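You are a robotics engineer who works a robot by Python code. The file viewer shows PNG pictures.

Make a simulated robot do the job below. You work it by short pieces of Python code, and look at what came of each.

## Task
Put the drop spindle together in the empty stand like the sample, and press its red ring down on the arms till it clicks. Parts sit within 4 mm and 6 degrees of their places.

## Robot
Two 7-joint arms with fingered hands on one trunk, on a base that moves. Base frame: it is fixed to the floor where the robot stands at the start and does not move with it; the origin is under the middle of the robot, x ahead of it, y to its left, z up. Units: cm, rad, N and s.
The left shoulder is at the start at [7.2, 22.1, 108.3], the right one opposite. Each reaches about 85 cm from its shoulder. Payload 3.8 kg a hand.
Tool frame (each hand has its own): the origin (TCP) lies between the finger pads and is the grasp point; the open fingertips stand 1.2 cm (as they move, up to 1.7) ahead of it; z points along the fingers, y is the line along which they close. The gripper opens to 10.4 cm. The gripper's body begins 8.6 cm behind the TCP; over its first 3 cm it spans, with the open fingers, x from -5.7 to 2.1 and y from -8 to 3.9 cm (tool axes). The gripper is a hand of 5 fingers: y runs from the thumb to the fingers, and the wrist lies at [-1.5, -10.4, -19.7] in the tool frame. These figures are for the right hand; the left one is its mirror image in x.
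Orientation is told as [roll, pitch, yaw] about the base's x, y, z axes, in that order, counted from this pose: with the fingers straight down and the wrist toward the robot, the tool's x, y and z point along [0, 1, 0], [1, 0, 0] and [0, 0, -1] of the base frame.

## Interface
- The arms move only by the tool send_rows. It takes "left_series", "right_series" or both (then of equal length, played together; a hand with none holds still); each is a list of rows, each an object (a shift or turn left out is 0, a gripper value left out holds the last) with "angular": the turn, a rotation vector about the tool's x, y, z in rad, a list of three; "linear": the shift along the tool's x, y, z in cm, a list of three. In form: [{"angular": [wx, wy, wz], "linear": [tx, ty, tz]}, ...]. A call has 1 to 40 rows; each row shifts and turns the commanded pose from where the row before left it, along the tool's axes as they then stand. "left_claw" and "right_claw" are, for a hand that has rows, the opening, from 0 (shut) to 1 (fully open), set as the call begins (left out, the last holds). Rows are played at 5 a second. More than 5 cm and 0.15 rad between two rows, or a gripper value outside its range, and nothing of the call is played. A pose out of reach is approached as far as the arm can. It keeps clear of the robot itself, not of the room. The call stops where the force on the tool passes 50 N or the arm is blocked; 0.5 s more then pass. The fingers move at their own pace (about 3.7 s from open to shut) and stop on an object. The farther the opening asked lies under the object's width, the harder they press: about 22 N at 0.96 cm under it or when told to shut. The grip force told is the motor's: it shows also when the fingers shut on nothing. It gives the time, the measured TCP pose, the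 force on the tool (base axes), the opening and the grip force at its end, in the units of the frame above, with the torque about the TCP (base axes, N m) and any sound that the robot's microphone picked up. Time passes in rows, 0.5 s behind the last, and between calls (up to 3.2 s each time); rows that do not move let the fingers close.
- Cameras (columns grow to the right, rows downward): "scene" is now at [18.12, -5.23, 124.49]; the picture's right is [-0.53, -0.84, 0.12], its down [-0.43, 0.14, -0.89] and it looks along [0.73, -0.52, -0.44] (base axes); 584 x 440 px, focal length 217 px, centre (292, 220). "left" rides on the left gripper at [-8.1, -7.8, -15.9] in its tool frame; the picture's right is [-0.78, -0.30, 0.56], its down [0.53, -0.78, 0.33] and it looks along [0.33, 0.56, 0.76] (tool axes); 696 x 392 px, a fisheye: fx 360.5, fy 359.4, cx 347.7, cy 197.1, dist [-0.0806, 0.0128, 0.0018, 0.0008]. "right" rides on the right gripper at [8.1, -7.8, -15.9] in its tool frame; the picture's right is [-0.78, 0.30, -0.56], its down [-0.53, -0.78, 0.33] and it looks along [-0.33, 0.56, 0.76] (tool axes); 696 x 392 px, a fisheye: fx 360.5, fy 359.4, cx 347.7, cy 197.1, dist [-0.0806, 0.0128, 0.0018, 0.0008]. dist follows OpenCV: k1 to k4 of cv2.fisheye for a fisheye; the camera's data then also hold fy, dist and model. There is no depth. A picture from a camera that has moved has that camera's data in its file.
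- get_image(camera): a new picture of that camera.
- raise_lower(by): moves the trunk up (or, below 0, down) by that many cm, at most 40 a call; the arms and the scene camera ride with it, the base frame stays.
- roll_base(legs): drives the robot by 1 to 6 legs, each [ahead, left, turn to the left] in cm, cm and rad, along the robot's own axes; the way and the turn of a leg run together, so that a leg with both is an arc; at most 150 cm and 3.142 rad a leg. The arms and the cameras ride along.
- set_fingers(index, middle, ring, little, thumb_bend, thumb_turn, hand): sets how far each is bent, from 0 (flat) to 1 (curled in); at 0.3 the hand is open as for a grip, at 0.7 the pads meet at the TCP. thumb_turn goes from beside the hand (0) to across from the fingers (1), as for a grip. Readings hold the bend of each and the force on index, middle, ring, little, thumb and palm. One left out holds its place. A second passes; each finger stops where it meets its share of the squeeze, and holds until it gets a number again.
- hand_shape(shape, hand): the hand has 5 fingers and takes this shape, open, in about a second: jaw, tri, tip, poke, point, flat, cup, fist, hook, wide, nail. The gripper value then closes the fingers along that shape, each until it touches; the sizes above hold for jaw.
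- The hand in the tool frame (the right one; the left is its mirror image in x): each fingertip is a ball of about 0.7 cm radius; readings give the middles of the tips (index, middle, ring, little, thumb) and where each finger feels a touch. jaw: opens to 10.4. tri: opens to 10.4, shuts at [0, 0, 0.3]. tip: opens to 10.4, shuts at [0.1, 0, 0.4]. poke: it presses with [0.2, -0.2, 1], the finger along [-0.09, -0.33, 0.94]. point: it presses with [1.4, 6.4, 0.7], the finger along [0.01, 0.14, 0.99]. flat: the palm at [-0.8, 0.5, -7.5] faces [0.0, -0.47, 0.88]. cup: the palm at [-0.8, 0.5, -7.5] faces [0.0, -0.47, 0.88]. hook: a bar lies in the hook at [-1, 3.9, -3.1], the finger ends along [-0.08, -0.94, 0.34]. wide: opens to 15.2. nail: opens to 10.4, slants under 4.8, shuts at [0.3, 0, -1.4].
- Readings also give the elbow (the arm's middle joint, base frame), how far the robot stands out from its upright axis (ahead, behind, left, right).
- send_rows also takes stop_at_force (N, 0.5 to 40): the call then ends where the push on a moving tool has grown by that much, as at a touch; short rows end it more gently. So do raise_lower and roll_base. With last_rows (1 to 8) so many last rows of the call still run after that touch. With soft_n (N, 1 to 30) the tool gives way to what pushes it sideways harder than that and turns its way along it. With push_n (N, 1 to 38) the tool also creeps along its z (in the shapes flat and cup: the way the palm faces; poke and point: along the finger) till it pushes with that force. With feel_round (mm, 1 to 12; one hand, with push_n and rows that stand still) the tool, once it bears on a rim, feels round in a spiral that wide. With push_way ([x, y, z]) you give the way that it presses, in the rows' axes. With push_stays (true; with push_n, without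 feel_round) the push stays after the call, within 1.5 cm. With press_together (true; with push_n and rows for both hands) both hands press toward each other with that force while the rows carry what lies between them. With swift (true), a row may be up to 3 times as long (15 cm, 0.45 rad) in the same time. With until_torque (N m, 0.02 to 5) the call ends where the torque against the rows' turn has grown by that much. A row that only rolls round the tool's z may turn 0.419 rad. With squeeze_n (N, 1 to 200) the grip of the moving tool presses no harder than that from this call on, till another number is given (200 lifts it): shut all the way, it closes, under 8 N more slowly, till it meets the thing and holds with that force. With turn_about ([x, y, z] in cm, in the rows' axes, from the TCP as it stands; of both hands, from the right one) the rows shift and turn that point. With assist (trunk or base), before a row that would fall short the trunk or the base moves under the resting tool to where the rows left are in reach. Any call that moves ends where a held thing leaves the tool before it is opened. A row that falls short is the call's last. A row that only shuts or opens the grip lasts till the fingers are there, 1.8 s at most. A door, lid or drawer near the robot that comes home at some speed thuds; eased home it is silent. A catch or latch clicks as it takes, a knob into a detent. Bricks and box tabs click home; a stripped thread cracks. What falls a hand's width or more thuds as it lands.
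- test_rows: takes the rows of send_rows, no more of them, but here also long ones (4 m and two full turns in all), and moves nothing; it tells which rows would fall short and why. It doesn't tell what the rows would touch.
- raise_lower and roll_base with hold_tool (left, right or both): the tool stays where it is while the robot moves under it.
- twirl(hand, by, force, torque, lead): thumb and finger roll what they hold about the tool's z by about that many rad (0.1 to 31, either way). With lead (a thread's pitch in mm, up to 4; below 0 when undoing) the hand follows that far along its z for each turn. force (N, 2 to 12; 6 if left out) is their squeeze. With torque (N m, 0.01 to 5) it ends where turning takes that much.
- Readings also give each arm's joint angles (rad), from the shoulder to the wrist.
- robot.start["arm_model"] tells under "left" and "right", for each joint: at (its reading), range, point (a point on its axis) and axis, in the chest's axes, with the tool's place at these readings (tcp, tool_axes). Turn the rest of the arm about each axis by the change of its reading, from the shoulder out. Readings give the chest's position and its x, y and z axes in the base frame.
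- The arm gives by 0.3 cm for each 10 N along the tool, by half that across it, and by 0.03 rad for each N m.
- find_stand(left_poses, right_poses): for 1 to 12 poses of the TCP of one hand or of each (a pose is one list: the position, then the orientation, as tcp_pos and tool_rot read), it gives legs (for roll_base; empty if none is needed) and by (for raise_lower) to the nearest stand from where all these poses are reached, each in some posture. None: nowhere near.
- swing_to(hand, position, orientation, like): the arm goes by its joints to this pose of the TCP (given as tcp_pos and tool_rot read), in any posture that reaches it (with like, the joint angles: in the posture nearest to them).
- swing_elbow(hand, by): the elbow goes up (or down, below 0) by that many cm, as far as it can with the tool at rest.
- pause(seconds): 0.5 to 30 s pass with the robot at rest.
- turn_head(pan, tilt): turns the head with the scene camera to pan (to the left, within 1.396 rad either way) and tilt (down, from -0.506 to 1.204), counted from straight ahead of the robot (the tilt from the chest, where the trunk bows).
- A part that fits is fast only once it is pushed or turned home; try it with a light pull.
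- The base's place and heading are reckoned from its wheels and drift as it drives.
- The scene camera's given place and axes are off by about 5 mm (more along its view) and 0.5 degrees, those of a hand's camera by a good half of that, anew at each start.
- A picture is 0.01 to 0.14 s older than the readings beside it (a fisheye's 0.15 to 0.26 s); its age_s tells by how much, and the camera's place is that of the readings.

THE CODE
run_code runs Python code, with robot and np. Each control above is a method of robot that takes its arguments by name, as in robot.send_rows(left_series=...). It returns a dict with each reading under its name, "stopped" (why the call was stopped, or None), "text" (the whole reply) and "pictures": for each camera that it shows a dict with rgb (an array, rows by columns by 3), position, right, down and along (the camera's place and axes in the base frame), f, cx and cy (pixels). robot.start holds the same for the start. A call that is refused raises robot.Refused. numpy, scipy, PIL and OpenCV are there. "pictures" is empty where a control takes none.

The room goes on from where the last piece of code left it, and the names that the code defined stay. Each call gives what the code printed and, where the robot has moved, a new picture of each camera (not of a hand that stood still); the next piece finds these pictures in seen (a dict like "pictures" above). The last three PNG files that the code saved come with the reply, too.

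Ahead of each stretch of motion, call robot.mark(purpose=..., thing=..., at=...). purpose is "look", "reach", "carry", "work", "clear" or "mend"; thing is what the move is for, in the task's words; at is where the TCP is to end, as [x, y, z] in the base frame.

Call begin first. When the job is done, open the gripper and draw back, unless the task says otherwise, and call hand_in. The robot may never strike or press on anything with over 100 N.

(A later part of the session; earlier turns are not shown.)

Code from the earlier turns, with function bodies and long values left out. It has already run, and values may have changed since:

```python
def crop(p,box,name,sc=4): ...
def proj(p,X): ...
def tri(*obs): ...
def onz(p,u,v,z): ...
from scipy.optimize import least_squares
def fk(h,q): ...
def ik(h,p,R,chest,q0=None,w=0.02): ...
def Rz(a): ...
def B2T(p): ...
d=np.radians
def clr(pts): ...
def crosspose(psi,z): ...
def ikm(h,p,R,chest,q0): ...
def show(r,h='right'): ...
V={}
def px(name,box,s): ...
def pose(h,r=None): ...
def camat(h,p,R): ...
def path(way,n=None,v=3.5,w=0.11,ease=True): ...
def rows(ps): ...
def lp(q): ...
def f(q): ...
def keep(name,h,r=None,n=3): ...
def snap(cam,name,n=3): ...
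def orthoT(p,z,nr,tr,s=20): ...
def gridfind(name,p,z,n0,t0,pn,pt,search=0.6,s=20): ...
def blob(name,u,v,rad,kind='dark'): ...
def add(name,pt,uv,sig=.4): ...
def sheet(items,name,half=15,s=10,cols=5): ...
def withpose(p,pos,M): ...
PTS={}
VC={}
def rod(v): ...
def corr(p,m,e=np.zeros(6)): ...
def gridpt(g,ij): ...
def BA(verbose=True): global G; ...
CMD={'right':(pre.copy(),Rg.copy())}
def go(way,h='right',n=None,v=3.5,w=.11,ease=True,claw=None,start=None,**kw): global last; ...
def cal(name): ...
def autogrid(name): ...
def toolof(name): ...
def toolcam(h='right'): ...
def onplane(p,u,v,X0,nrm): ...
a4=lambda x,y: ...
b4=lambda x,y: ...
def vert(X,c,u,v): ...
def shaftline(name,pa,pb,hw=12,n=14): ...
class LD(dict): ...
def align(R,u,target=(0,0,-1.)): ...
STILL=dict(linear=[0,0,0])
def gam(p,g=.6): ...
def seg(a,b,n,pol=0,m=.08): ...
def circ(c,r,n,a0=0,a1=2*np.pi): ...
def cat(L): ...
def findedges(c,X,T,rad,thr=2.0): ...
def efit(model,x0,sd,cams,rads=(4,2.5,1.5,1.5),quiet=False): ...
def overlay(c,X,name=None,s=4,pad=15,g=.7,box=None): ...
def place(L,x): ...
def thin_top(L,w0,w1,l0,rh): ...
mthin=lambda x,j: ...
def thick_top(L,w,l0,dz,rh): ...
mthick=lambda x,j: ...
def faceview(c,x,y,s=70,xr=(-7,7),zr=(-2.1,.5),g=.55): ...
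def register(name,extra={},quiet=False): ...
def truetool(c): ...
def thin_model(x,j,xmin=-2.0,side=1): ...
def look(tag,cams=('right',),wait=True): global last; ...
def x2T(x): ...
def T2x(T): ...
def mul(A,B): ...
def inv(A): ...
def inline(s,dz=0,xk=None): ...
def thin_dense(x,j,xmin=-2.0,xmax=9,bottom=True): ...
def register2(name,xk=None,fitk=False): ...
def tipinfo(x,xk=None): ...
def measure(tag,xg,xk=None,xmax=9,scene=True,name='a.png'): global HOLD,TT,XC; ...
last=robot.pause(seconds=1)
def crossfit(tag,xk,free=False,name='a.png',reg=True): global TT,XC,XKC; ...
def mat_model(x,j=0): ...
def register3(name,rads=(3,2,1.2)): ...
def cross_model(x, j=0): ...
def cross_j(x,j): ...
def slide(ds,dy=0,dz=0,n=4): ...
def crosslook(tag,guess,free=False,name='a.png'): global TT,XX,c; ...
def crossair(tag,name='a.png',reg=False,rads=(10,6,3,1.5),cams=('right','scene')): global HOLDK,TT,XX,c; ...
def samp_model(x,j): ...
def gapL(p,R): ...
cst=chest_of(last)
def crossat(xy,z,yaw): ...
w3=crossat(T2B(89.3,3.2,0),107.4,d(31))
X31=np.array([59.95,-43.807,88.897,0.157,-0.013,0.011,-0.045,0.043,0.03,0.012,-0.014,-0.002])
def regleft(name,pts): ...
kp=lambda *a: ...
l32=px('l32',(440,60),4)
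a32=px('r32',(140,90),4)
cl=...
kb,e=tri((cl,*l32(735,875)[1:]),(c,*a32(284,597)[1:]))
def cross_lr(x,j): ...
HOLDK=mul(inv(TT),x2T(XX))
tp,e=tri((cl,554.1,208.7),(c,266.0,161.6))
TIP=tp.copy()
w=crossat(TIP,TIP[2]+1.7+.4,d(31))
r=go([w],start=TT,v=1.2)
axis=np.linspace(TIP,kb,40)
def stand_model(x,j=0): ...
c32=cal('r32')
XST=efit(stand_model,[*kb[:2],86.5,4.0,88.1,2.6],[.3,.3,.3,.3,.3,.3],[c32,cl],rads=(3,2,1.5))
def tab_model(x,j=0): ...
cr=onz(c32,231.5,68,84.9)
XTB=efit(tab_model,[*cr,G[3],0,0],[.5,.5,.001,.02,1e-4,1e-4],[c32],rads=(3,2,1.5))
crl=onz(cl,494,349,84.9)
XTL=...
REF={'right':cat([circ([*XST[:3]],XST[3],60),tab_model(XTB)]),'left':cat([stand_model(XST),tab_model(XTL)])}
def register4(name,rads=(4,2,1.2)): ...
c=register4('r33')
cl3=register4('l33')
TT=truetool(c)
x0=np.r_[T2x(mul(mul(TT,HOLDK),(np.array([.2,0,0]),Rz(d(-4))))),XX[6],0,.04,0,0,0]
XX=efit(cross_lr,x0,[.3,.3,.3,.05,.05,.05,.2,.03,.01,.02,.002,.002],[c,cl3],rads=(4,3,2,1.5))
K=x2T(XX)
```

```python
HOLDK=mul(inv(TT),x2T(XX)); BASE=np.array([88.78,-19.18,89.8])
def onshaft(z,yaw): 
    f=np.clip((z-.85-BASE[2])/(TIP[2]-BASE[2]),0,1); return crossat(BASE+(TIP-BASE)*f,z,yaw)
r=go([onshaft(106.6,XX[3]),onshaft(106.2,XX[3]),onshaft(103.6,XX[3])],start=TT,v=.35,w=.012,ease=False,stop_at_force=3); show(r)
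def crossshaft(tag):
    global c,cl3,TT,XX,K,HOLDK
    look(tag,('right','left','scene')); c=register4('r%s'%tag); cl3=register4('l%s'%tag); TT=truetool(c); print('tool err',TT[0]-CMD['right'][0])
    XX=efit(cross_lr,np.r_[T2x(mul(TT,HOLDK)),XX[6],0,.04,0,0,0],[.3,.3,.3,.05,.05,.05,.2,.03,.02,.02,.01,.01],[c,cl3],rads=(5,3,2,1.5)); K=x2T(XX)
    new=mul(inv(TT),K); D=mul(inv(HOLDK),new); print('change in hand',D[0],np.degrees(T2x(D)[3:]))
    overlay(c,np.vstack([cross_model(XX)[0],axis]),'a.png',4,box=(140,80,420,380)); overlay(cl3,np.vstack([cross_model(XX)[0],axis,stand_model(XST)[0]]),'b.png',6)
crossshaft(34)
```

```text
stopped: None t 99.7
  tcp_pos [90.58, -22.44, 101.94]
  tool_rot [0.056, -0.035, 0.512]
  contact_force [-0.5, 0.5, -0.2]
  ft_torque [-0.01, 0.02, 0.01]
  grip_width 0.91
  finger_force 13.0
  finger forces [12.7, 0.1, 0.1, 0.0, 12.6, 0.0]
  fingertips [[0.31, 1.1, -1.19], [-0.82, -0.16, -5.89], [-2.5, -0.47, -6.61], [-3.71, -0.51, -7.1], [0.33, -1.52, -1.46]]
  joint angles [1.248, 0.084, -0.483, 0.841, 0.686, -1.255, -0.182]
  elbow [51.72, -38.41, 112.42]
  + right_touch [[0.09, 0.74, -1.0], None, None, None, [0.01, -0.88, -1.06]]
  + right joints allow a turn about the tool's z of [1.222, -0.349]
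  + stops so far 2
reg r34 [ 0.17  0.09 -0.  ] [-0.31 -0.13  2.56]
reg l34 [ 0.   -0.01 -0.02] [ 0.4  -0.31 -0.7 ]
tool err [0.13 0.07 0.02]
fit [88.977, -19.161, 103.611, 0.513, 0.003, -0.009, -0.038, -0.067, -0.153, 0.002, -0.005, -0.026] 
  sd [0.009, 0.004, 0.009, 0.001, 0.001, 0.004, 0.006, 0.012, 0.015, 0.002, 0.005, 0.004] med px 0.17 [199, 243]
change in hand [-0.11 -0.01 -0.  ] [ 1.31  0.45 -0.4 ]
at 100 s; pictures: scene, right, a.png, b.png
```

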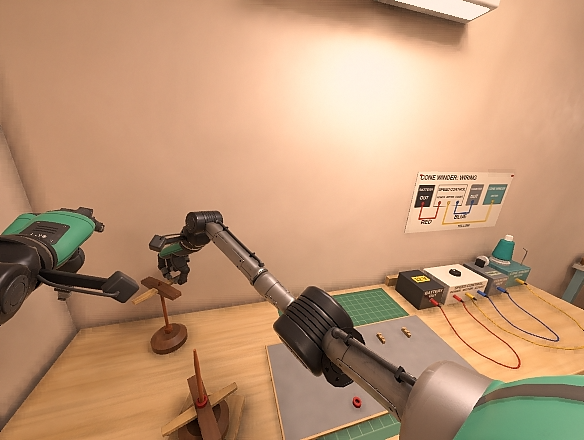

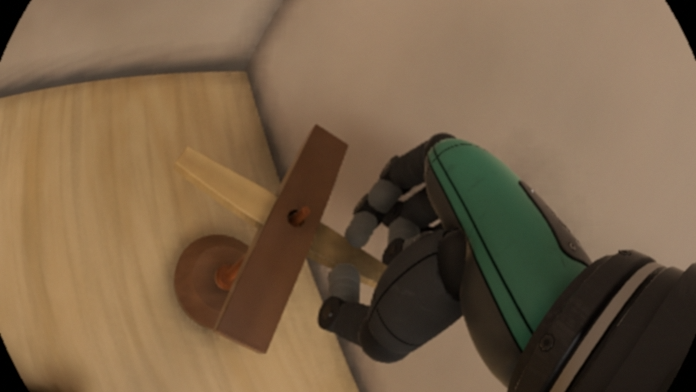

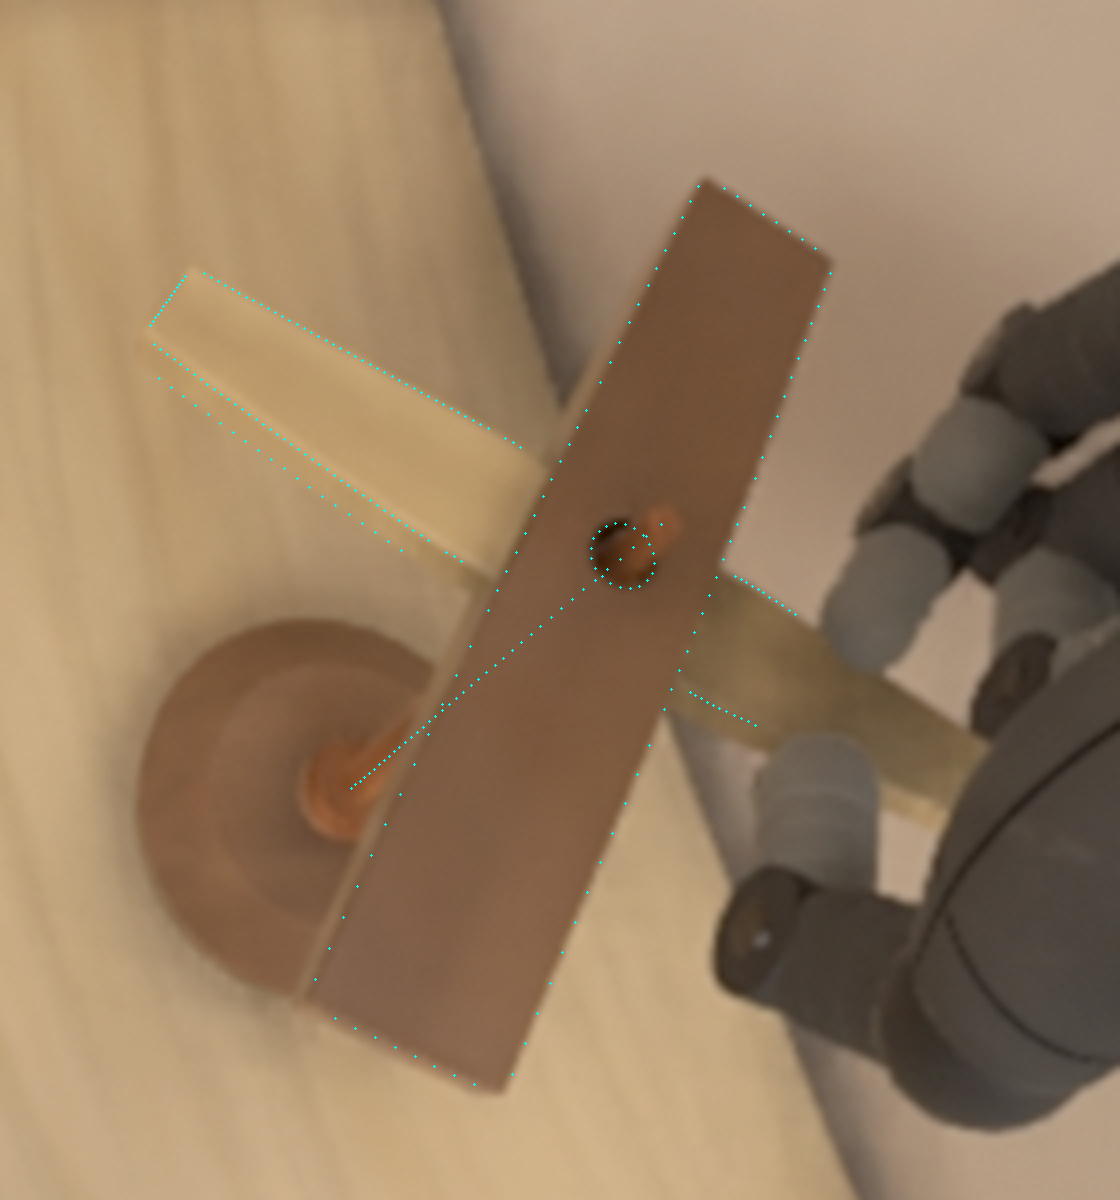

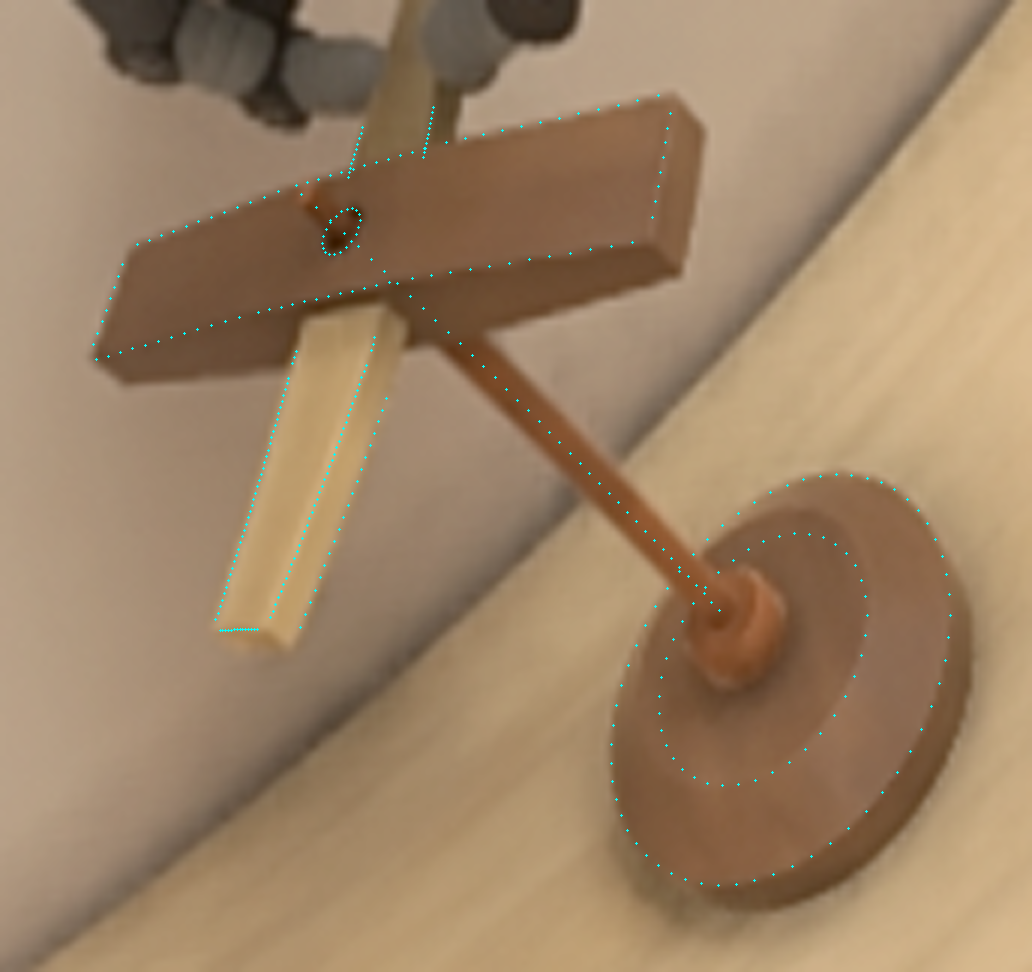

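```python
HOLDK=mul(inv(TT),x2T(XX))
for yaw in(4,15,29):
    ps=path([TT]+[onshaft(z,XX[3]+(d(yaw)-XX[3])*f) for z,f in zip(np.linspace(102.6,91.5,12),np.clip(np.linspace(0,1.1,12),0,1))],n=24,ease=False)
    q=np.array(last['right_joint angles']); o=[]
    for p,R in ps: q,e,pts=ik('right',p,R,cst,q); o.append(float(clr(pts)))
    print(yaw,o[::4],q,B2T(pts[3]),B2T(pts[5]),robot.test_rows(right_series=rows(ps))['text'][:25])
cs=cal('s34'); q=np.array(last['right_joint angles']); pts=fk('right',q)[2]@cst[1].T+cst[0]
L=[]
for f in np.linspace(0,1,9):
    ctr=pts[3]+(pts[5]-pts[3])*f; v=ctr-cs['position']; n_=np.cross(v,pts[5]-pts[3]); n_/=np.linalg.norm(n_); L+=[ctr+k*n_ for k in(-6,-4,-2,0,2,4,6)]
overlay(cs,np.array(L),'a.png',6)
```

```text
4 [15.2, 14.3, 13.3, 12.3, 11.3, 10.3, 9.5] [ 0.98  0.12 -0.61  1.02  0.34 -1.11  0.43] [ 57.42 -23.18 105.15] [ 82.42  -2.09 108.99] every row is in reach
rig
15 [15.2, 14.5, 13.6, 12.8, 12.1, 11.4, 10.9] [ 1.03  0.11 -0.58  0.92  0.51 -1.04  0.14] [ 58.04 -22.89 106.24] [ 84.48  -3.45 108.99] every row is in reach
rig
29 [15.2, 14.6, 13.9, 13.3, 12.7, 12.2, 11.8] [ 1.12  0.06 -0.51  0.69  0.7  -1.01 -0.28] [ 58.96 -21.16 108.76] [ 87.41  -4.56 108.99] every row is in reach
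rig
at 100 s; pictures: scene, a.png
```

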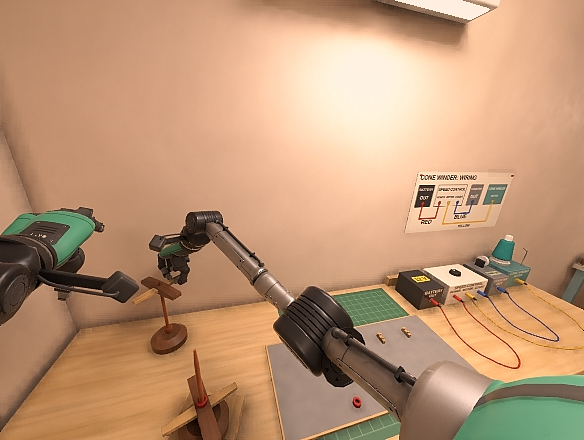

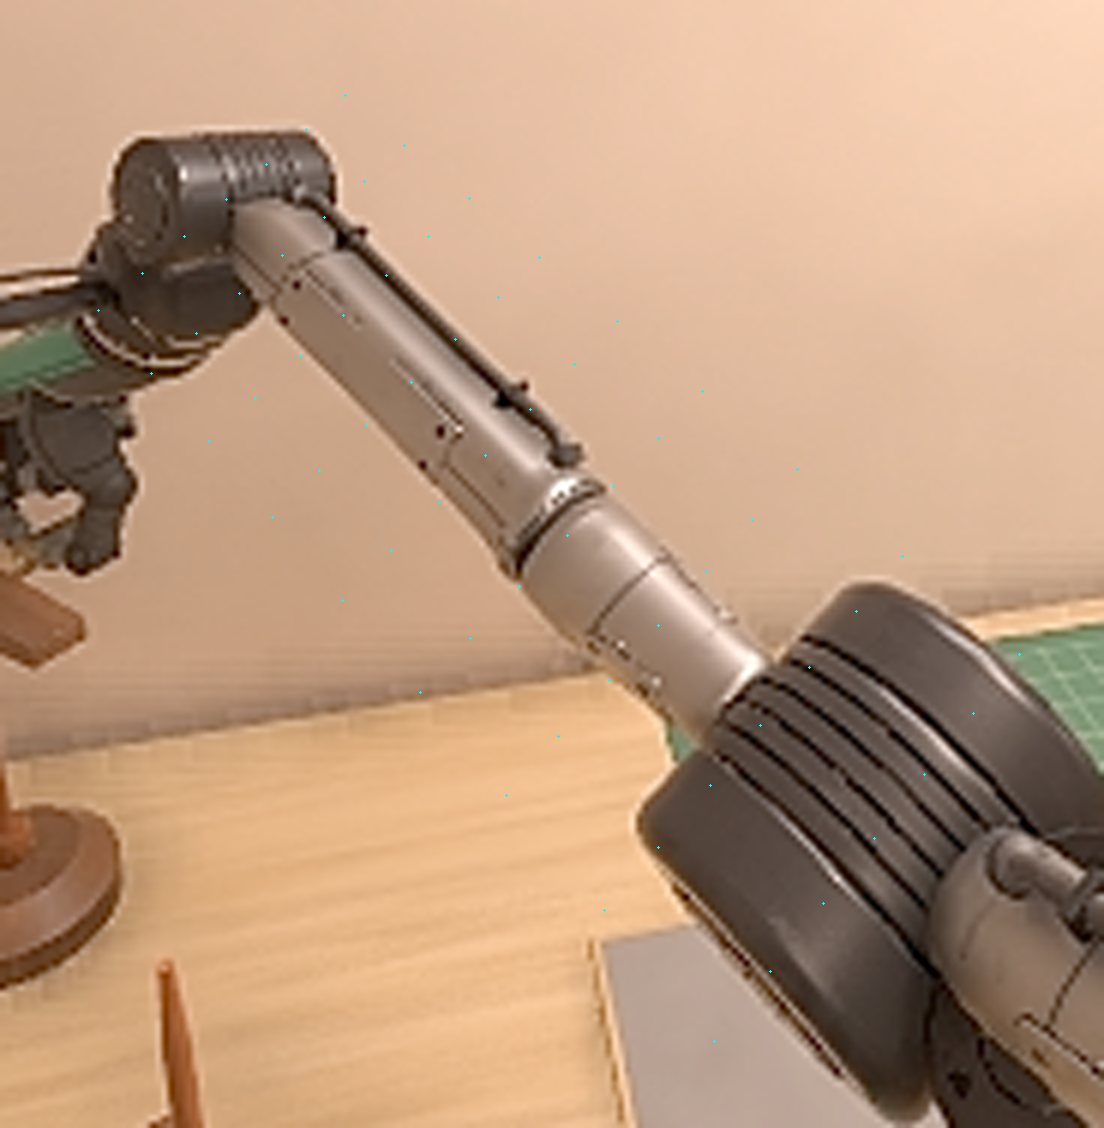

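```python
y0=XX[3]; CMD['right']=TT
way=[onshaft(z,y0+(d(16)-y0)*f) for z,f in zip(np.linspace(103.0,97.5,10),np.linspace(.03,1,10))]
r=go(way,v=.5,ease=False,stop_at_force=3); show(r); print(B2T(r['right_elbow']))
crossshaft(35)
```

```text
stopped: None t 103.3
  tcp_pos [89.77, -22.89, 95.71]
  tool_rot [0.066, -0.038, 0.285]
  contact_force [-0.1, -0.4, -0.6]
  ft_torque [0.0, 0.02, 0.03]
  grip_width 0.91
  finger_force 12.7
  finger forces [12.7, 0.0, 0.0, 0.0, 12.6, 0.0]
  fingertips [[0.31, 1.1, -1.19], [-0.82, -0.16, -5.89], [-2.5, -0.47, -6.61], [-3.71, -0.51, -7.1], [0.33, -1.52, -1.46]]
  joint angles [1.068, 0.115, -0.518, 1.007, 0.506, -1.189, 0.117]
  elbow [49.16, -39.09, 107.82]
  + right_touch [[0.11, 0.71, -0.97], None, None, None, [0.1, -0.92, -1.08]]
  + right joints allow a turn about the tool's z of [1.222, -0.698]
  + stops so far 2
[ 58.52 -22.82 107.82]
reg r35 [-0.21 -0.02 -0.09] [ 0.06 -7.35 -0.91]
reg l35 [-0.01 -0.03 -0.01] [ 0.22 -0.36 -0.24]
tool err [-0.31 -0.17  0.01]
fit [88.323, -19.314, 97.817, 0.281, 0.014, 0.008, -0.206, 0.031, 0.038, -0.011, 0.026, -0.025] 
  sd [0.015, 0.004, 0.019, 0.001, 0.001, 0.006, 0.009, 0.013, 0.017, 0.003, 0.008, 0.004] med px 0.2 [192, 236]
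change in hand [-0.19  0.1   0.3 ] [-0.18  1.07  0.36]
at 104 s; pictures: scene, right, a.png, b.png
```

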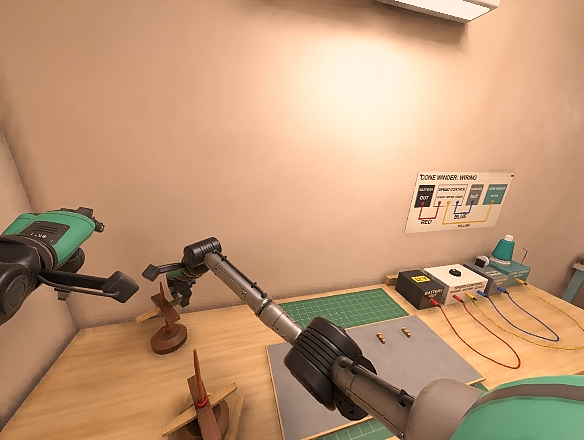

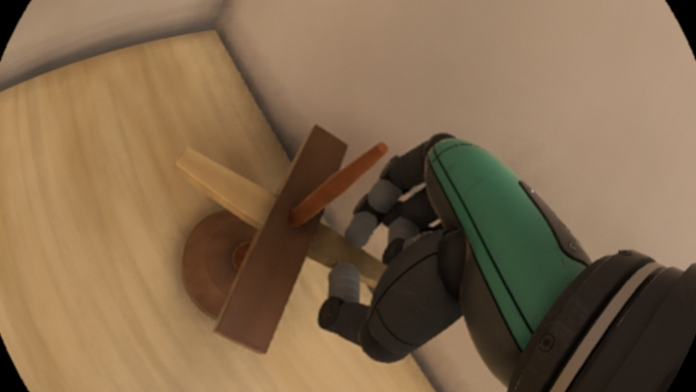

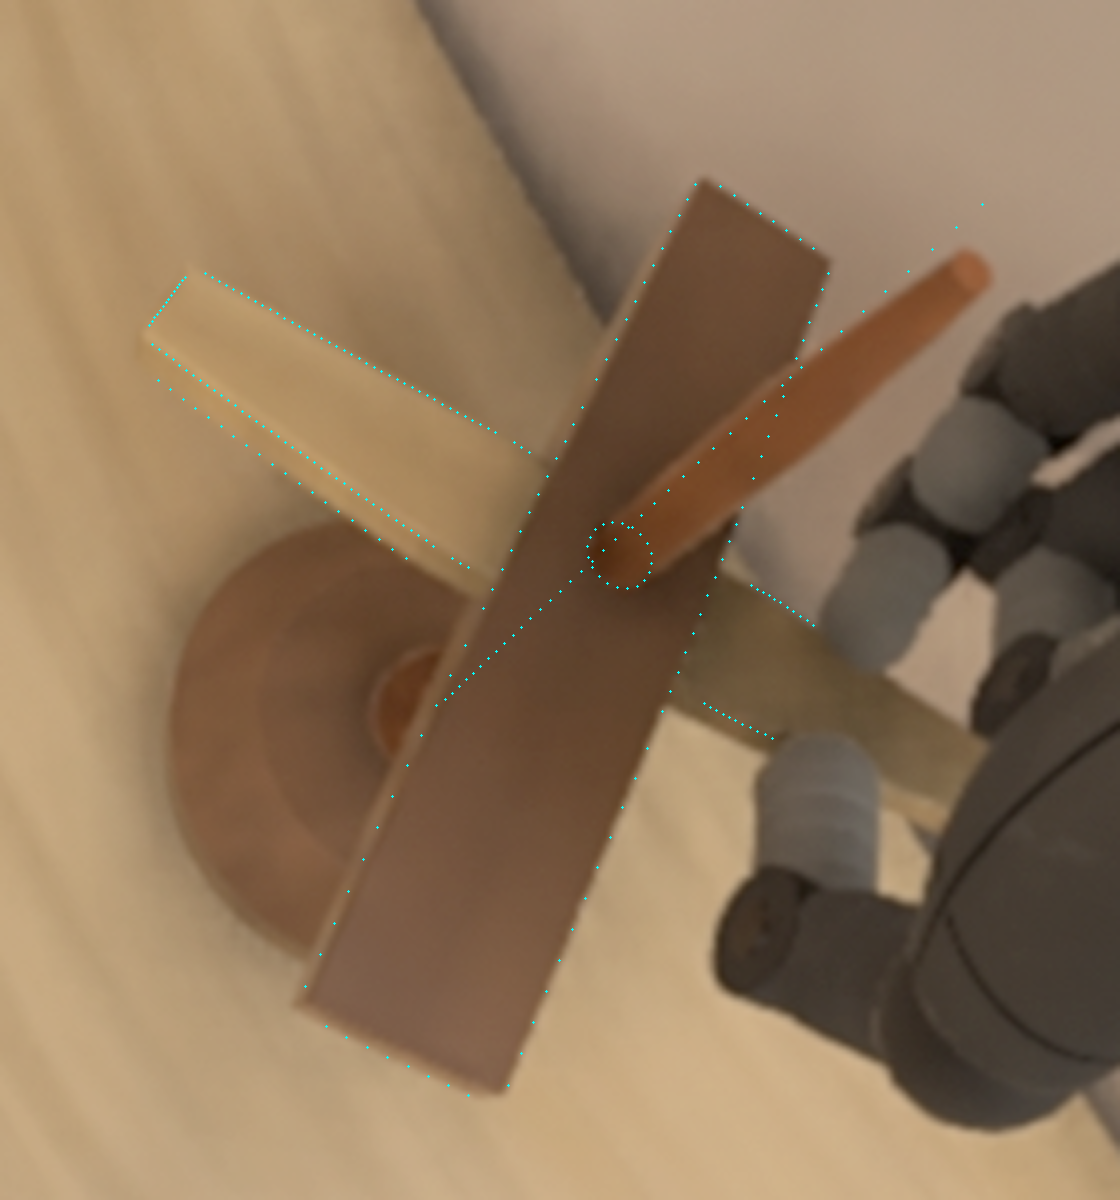

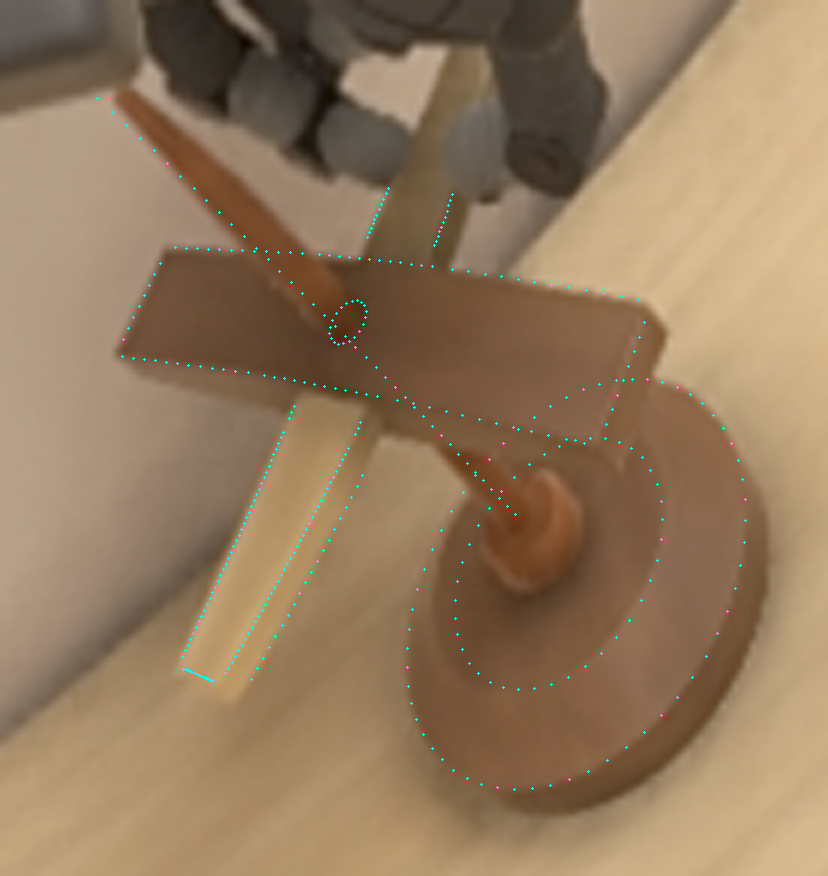

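```python
tp2,e=tri((cl3,*(proj(cl3,TIP)[0]+[26/6,-1/6])),(c,140+970/4-.5,80+270/4-.5)); print(tp2,e); print(T2x(mul(TT,HOLDK)))
XX[6]=0; TIP0=TIP.copy(); TIP=np.array([88.8,-19.19,104.7]); y0=T2x(mul(TT,HOLDK))[3]; CMD['right']=TT
way=[onshaft(z,y0+(d(4)-y0)*f) for z,f in zip(np.linspace(96.6,91.45,10),np.clip(np.linspace(.15,1.15,10),0,1))]
r=go(way,v=.45,ease=False,stop_at_force=3); show(r); print(B2T(r['right_elbow']))
crossshaft(36); print(T2x(mul(TT,HOLDK))); crop(V['s36'],(120,250,260,440),'c.png',6)
```

```text
[ 88.02 -19.39 104.88] [0.05, 0.05]
[ 88.53 -19.36  97.52   0.28  -0.     0.  ]
stopped: None t 107.0
  tcp_pos [89.33, -22.76, 89.6]
  tool_rot [0.06, -0.032, 0.071]
  contact_force [1.0, -0.3, 0.6]
  ft_torque [0.04, 0.0, -0.03]
  grip_width 0.91
  finger_force 12.4
  finger forces [13.9, 0.1, 0.0, 0.0, 13.0, 0.1]
  fingertips [[0.33, 1.23, -1.39], [-0.82, -0.16, -5.89], [-2.5, -0.47, -6.61], [-3.71, -0.51, -7.1], [0.18, -1.37, -1.51]]
  joint angles [0.969, 0.086, -0.56, 1.004, 0.297, -1.114, 0.396]
  elbow [48.19, -38.47, 105.26]
  + right_touch [[0.12, 0.73, -0.98], None, None, None, [0.12, -0.85, -1.12]]
  + right joints allow a turn about the tool's z of [0.873, -0.873]
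  + stops so far 2
[ 57.41 -22.51 105.26]
reg r36 [-0.34  0.03 -0.  ] [-0.76 -8.74  3.05]
reg l36 [-0.   -0.02  0.  ] [ 0.15 -0.19 -0.25]
tool err [ 0.05 -0.02 -0.07]
fit [88.565, -19.252, 91.812, 0.113, -0.001, 0.051, -0.158, 0.018, 0.02, -0.003, -0.001, 0.017] 
  sd [0.021, 0.006, 0.027, 0.001, 0.002, 0.006, 0.011, 0.02, 0.026, 0.003, 0.007, 0.004] med px 0.12 [194, 229]
change in hand [-0.26 -0.04  0.46] [2.38 0.14 3.34]
[ 88.82 -19.19  91.35   0.07  -0.    -0.01]
at 108 s; pictures: scene, right, a.png, b.png, c.png
```

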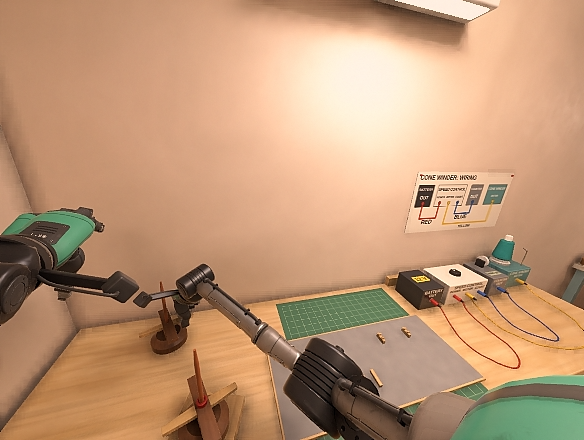

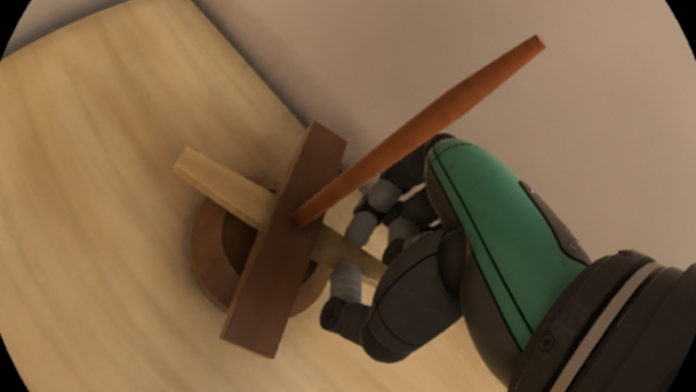

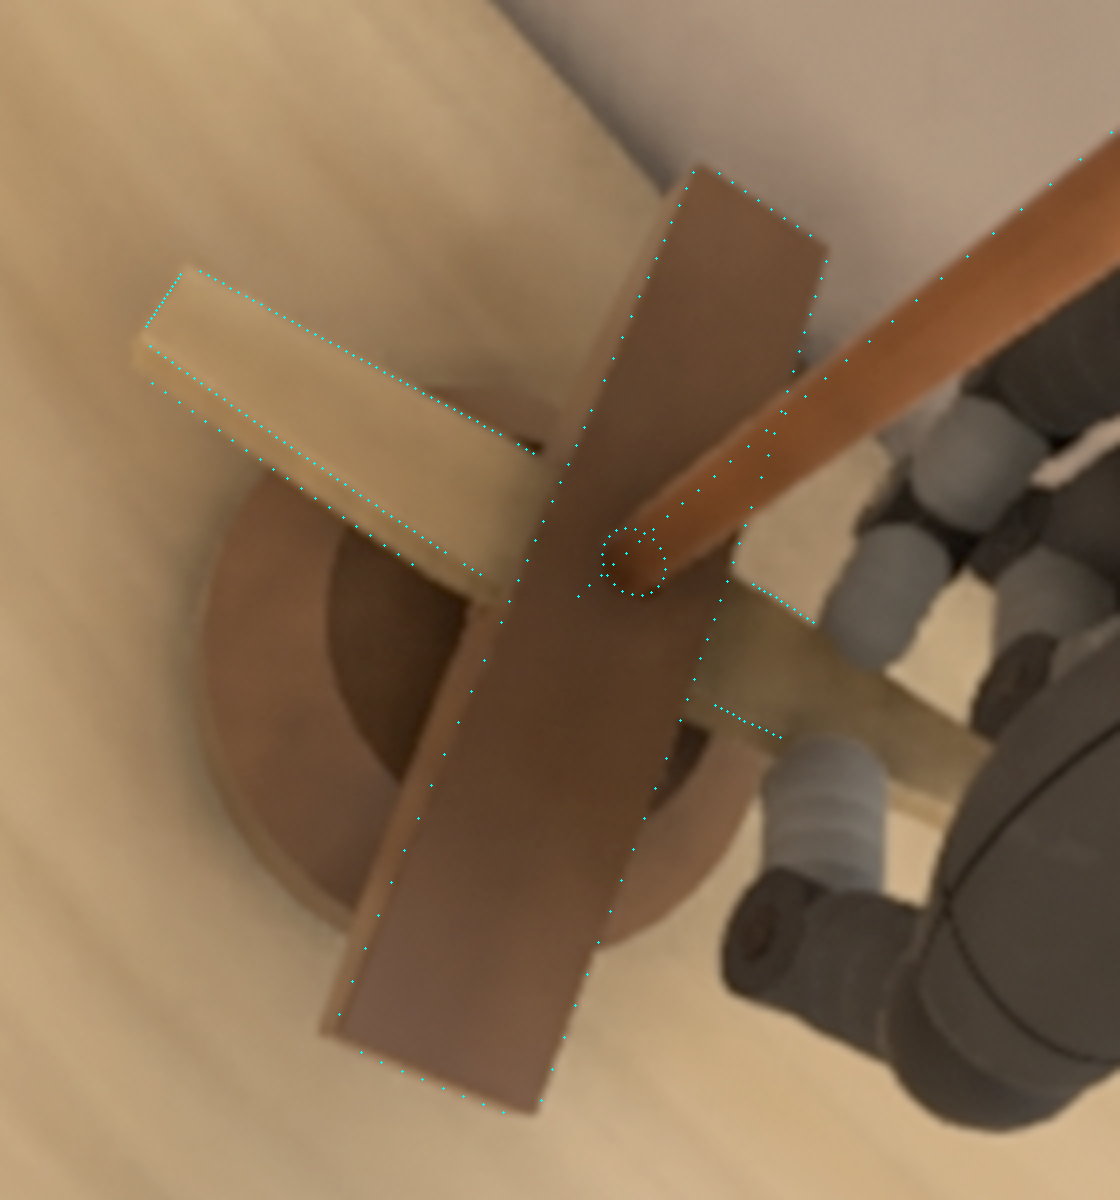

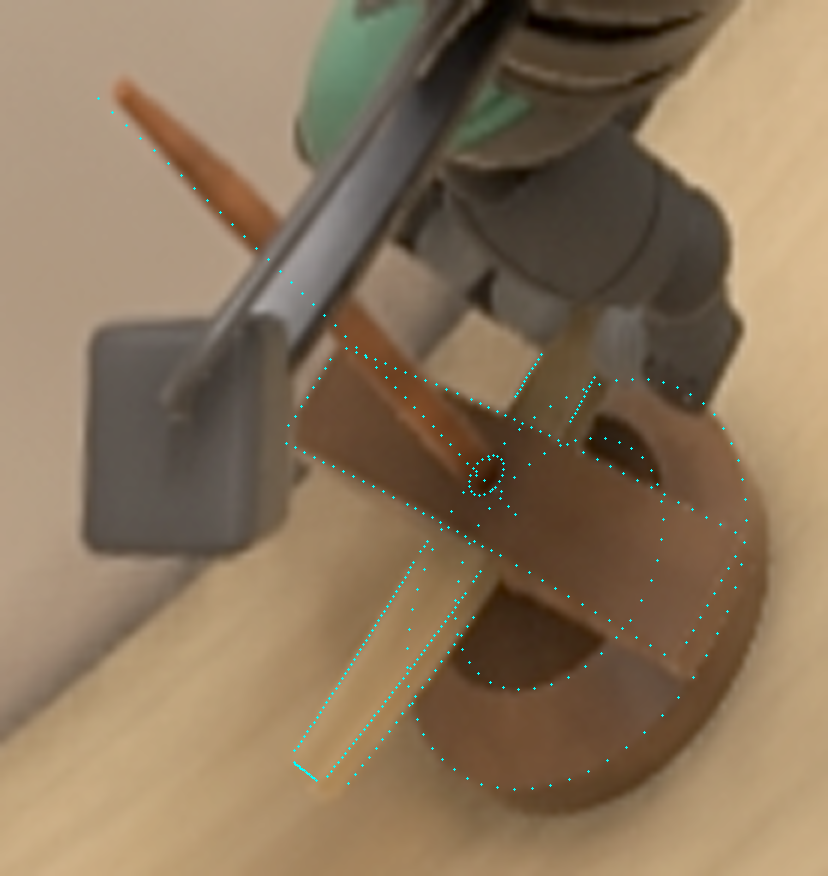

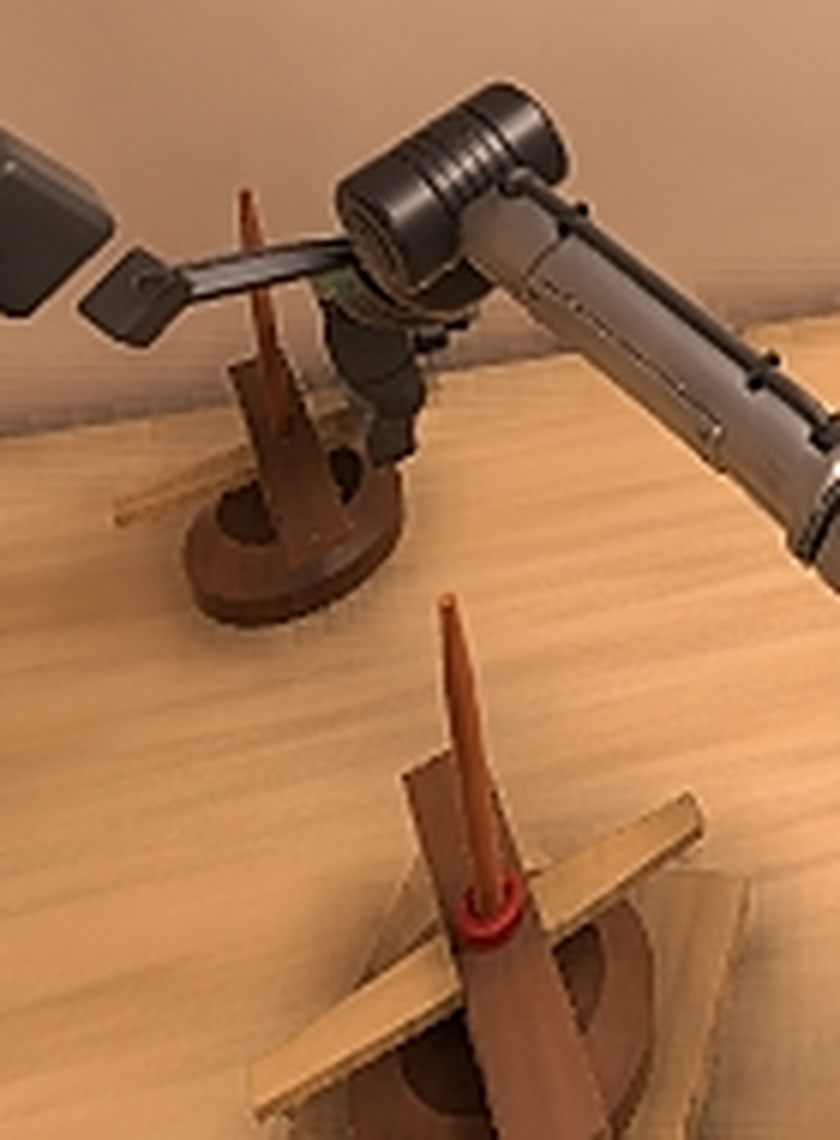

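```python
p0,R=TT; xh=R[:,0]*[1,1,0]
robot.mark(purpose='clear',thing='crossed arms of the drop spindle',at=[float(x) for x in p0-12*xh+[-3,0,5]])
ps=path([TT,(p0-.6*xh+[0,0,1.6],R),(p0-12*xh+[-3,0,5],R)],v=2.2)
r=robot.send_rows(right_series=[STILL]*5+rows(ps),right_claw=0.29); last=r; CMD['right']=ps[-1]; show(r)
look(37,('right','left','scene')); c=register4('r37'); cl3=register4('l37'); TT=truetool(c)
XF=efit(lambda x,j:cross_model(x),np.r_[88.75,-19.2,91.6,.1,0,0,0,0,0,0,0,0],[.3,.3,.3,.05,.05,.05,.2,.03,.02,.02,.01,.01],[c,cl3],rads=(4,3,2,1.5))
overlay(c,np.vstack([cross_model(XF)[0],axis]),'a.png',5); overlay(cl3,np.vstack([cross_model(XF)[0],axis,stand_model(XST)[0]]),'b.png',6); crop(V['s37'],(120,250,420,440),'c.png',5)
```

```text
stopped: None t 112.2
  tcp_pos [87.16, -34.78, 94.65]
  tool_rot [0.06, -0.032, 0.071]
  contact_force [-0.8, -0.4, 0.2]
  ft_torque [0.0, -0.02, 0.02]
  grip_width 3.02
  finger_force 0.1
  finger forces [0.0, 0.0, 0.0, 0.1, 0.0, 0.0]
  fingertips [[0.29, 2.17, -1.38], [-0.82, -0.41, -4.81], [-2.47, -0.72, -5.53], [-3.54, -0.82, -6.26], [0.17, -2.26, -1.43]]
  joint angles [0.908, 0.372, -0.468, 1.29, 0.51, -1.26, 0.274]
  elbow [45.88, -46.78, 104.89]
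  + right joints allow a turn about the tool's z of [1.571, -1.047]
  + stops so far 2
reg r37 [-0.22  0.13 -0.09] [ -1.88 -10.04   2.81]
reg l37 [-0.01 -0.01 -0.01] [ 0.13 -0.38 -0.21]
fit [88.722, -19.179, 91.659, 0.115, 0.0, 0.004, -0.069, 0.087, 0.036, -0.02, -0.002, -0.004] 
  sd [0.008, 0.004, 0.009, 0.001, 0.001, 0.005, 0.008, 0.017, 0.026, 0.003, 0.006, 0.005] med px 0.16 [224, 234]
at 113 s; pictures: scene, right, a.png, b.png, c.png
```

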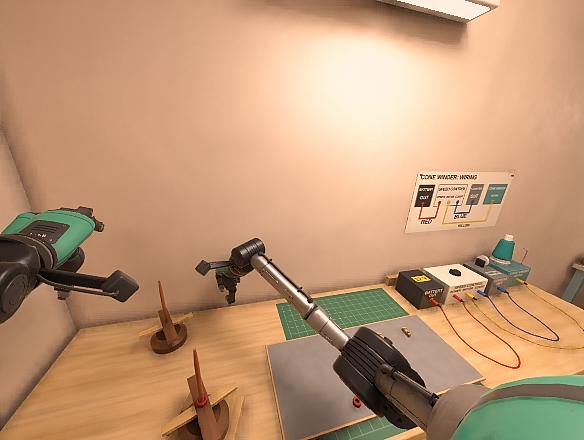

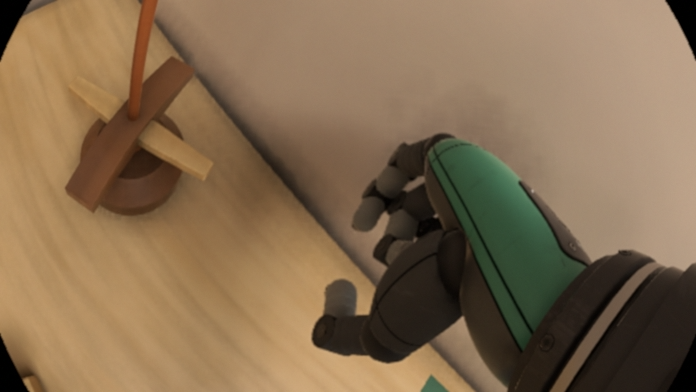

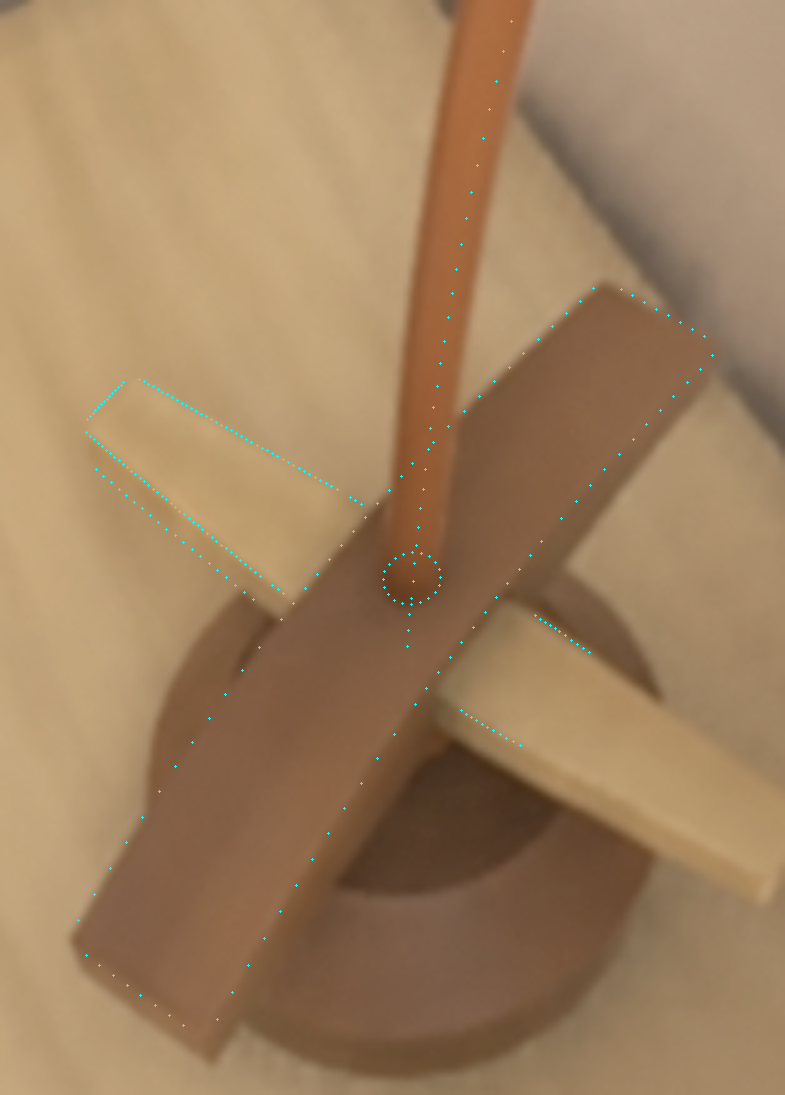

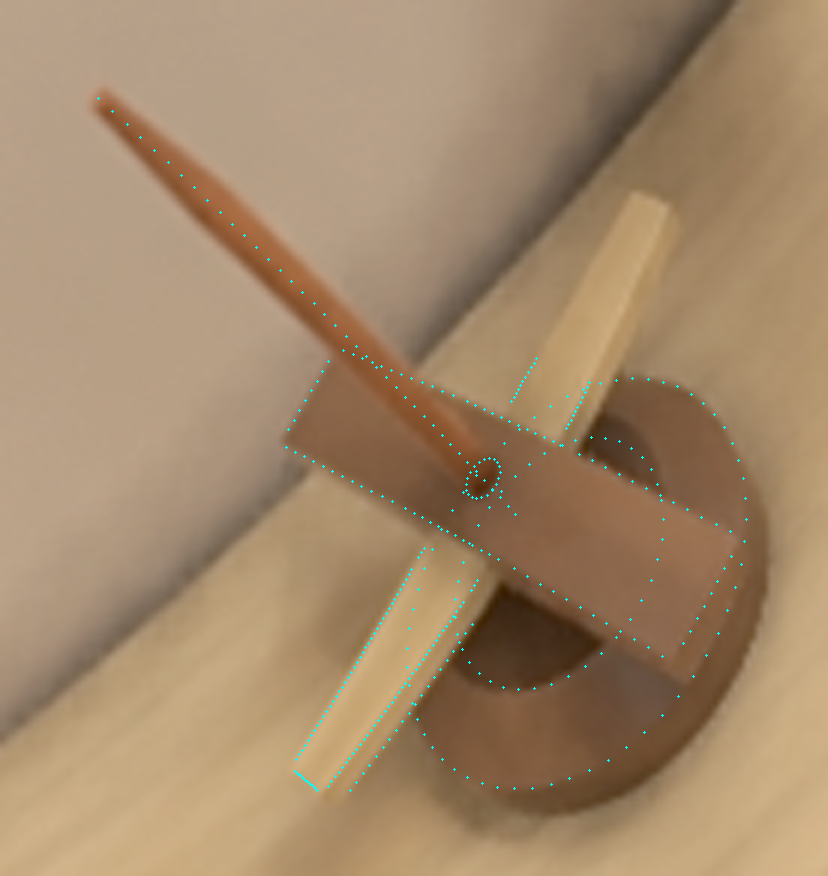

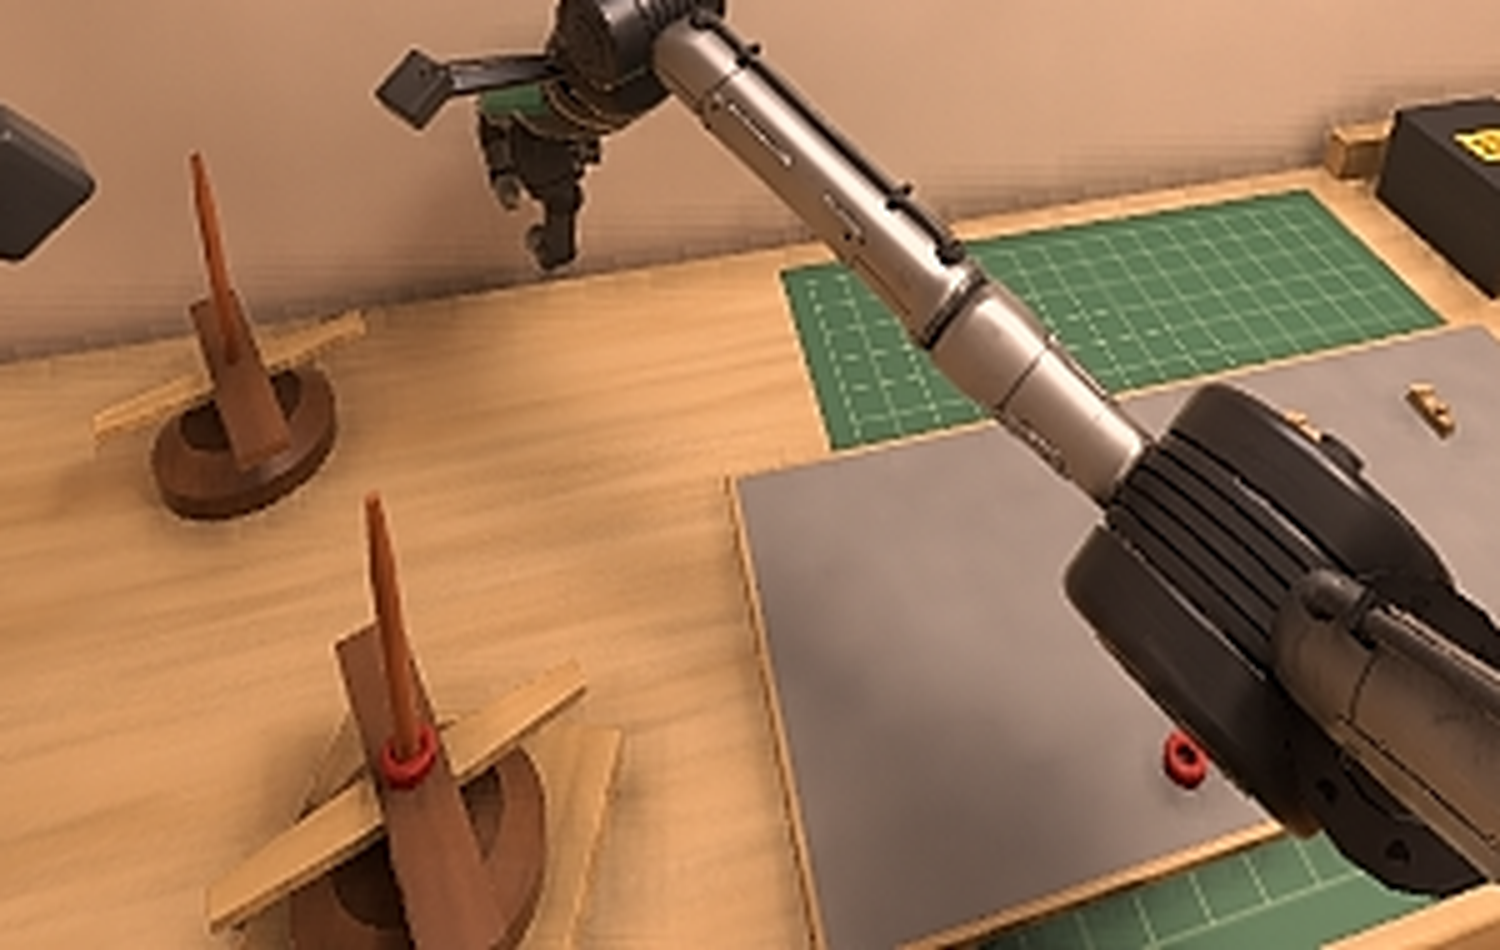

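```python
look(38,('scene','right','left'))
show(last)
print({k:v for k,v in last.items() if 'head' in k or 'chest' in k or 'base' in k})
c=cal('s38'); print(c['position'],c['along'])
print(PTS['ring'],proj(c,np.array([PTS['ring']])))
crop(V['s38'],(0,0,584,440),'a.png',2)
u=proj(c,np.array([PTS['ring']]))[0].astype(int)
crop(V['s38'],(u[0]-45,u[1]-35,u[0]+45,u[1]+35),'b.png',10)
crop(V['r38'],(0,0,696,392),'c.png',2)
```

```text
stopped: None t 113.2
  tcp_pos [87.15, -34.78, 94.65]
  tool_rot [0.06, -0.032, 0.071]
  contact_force [-0.5, -0.8, -0.5]
  ft_torque [0.0, 0.01, 0.03]
  grip_width 3.02
  finger_force 0.0
  finger forces [0.1, 0.0, 0.0, 0.1, 0.1, 0.1]
  fingertips [[0.29, 2.17, -1.38], [-0.82, -0.41, -4.81], [-2.47, -0.72, -5.53], [-3.54, -0.82, -6.26], [0.17, -2.26, -1.43]]
  joint angles [0.906, 0.372, -0.468, 1.29, 0.51, -1.26, 0.274]
  elbow [45.88, -46.78, 104.89]
  + left_mean force [0.02, -0.15, 0.18]
  + right_mean force [-0.18, 0.03, -0.36]
  + stops so far 2
{'robot x, y, heading': [20.46, -14.98, -0.004], 'chest position': [19.59, -15.26, 121.49], 'chest axes': [[0.9971, -0.0008, -0.0766], [0.0008, 1.0, 0.0001], [0.0766, -0.0001, 0.9971]], 'head pan, tilt': [-0.569, 0.272]}
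[ 32.14 -20.74 138.71] [ 0.78 -0.53 -0.33]
[ 49.55 -51.76  86.58] [[356.8  400.62]]
at 113 s; pictures: scene, a.png, b.png, c.png
```

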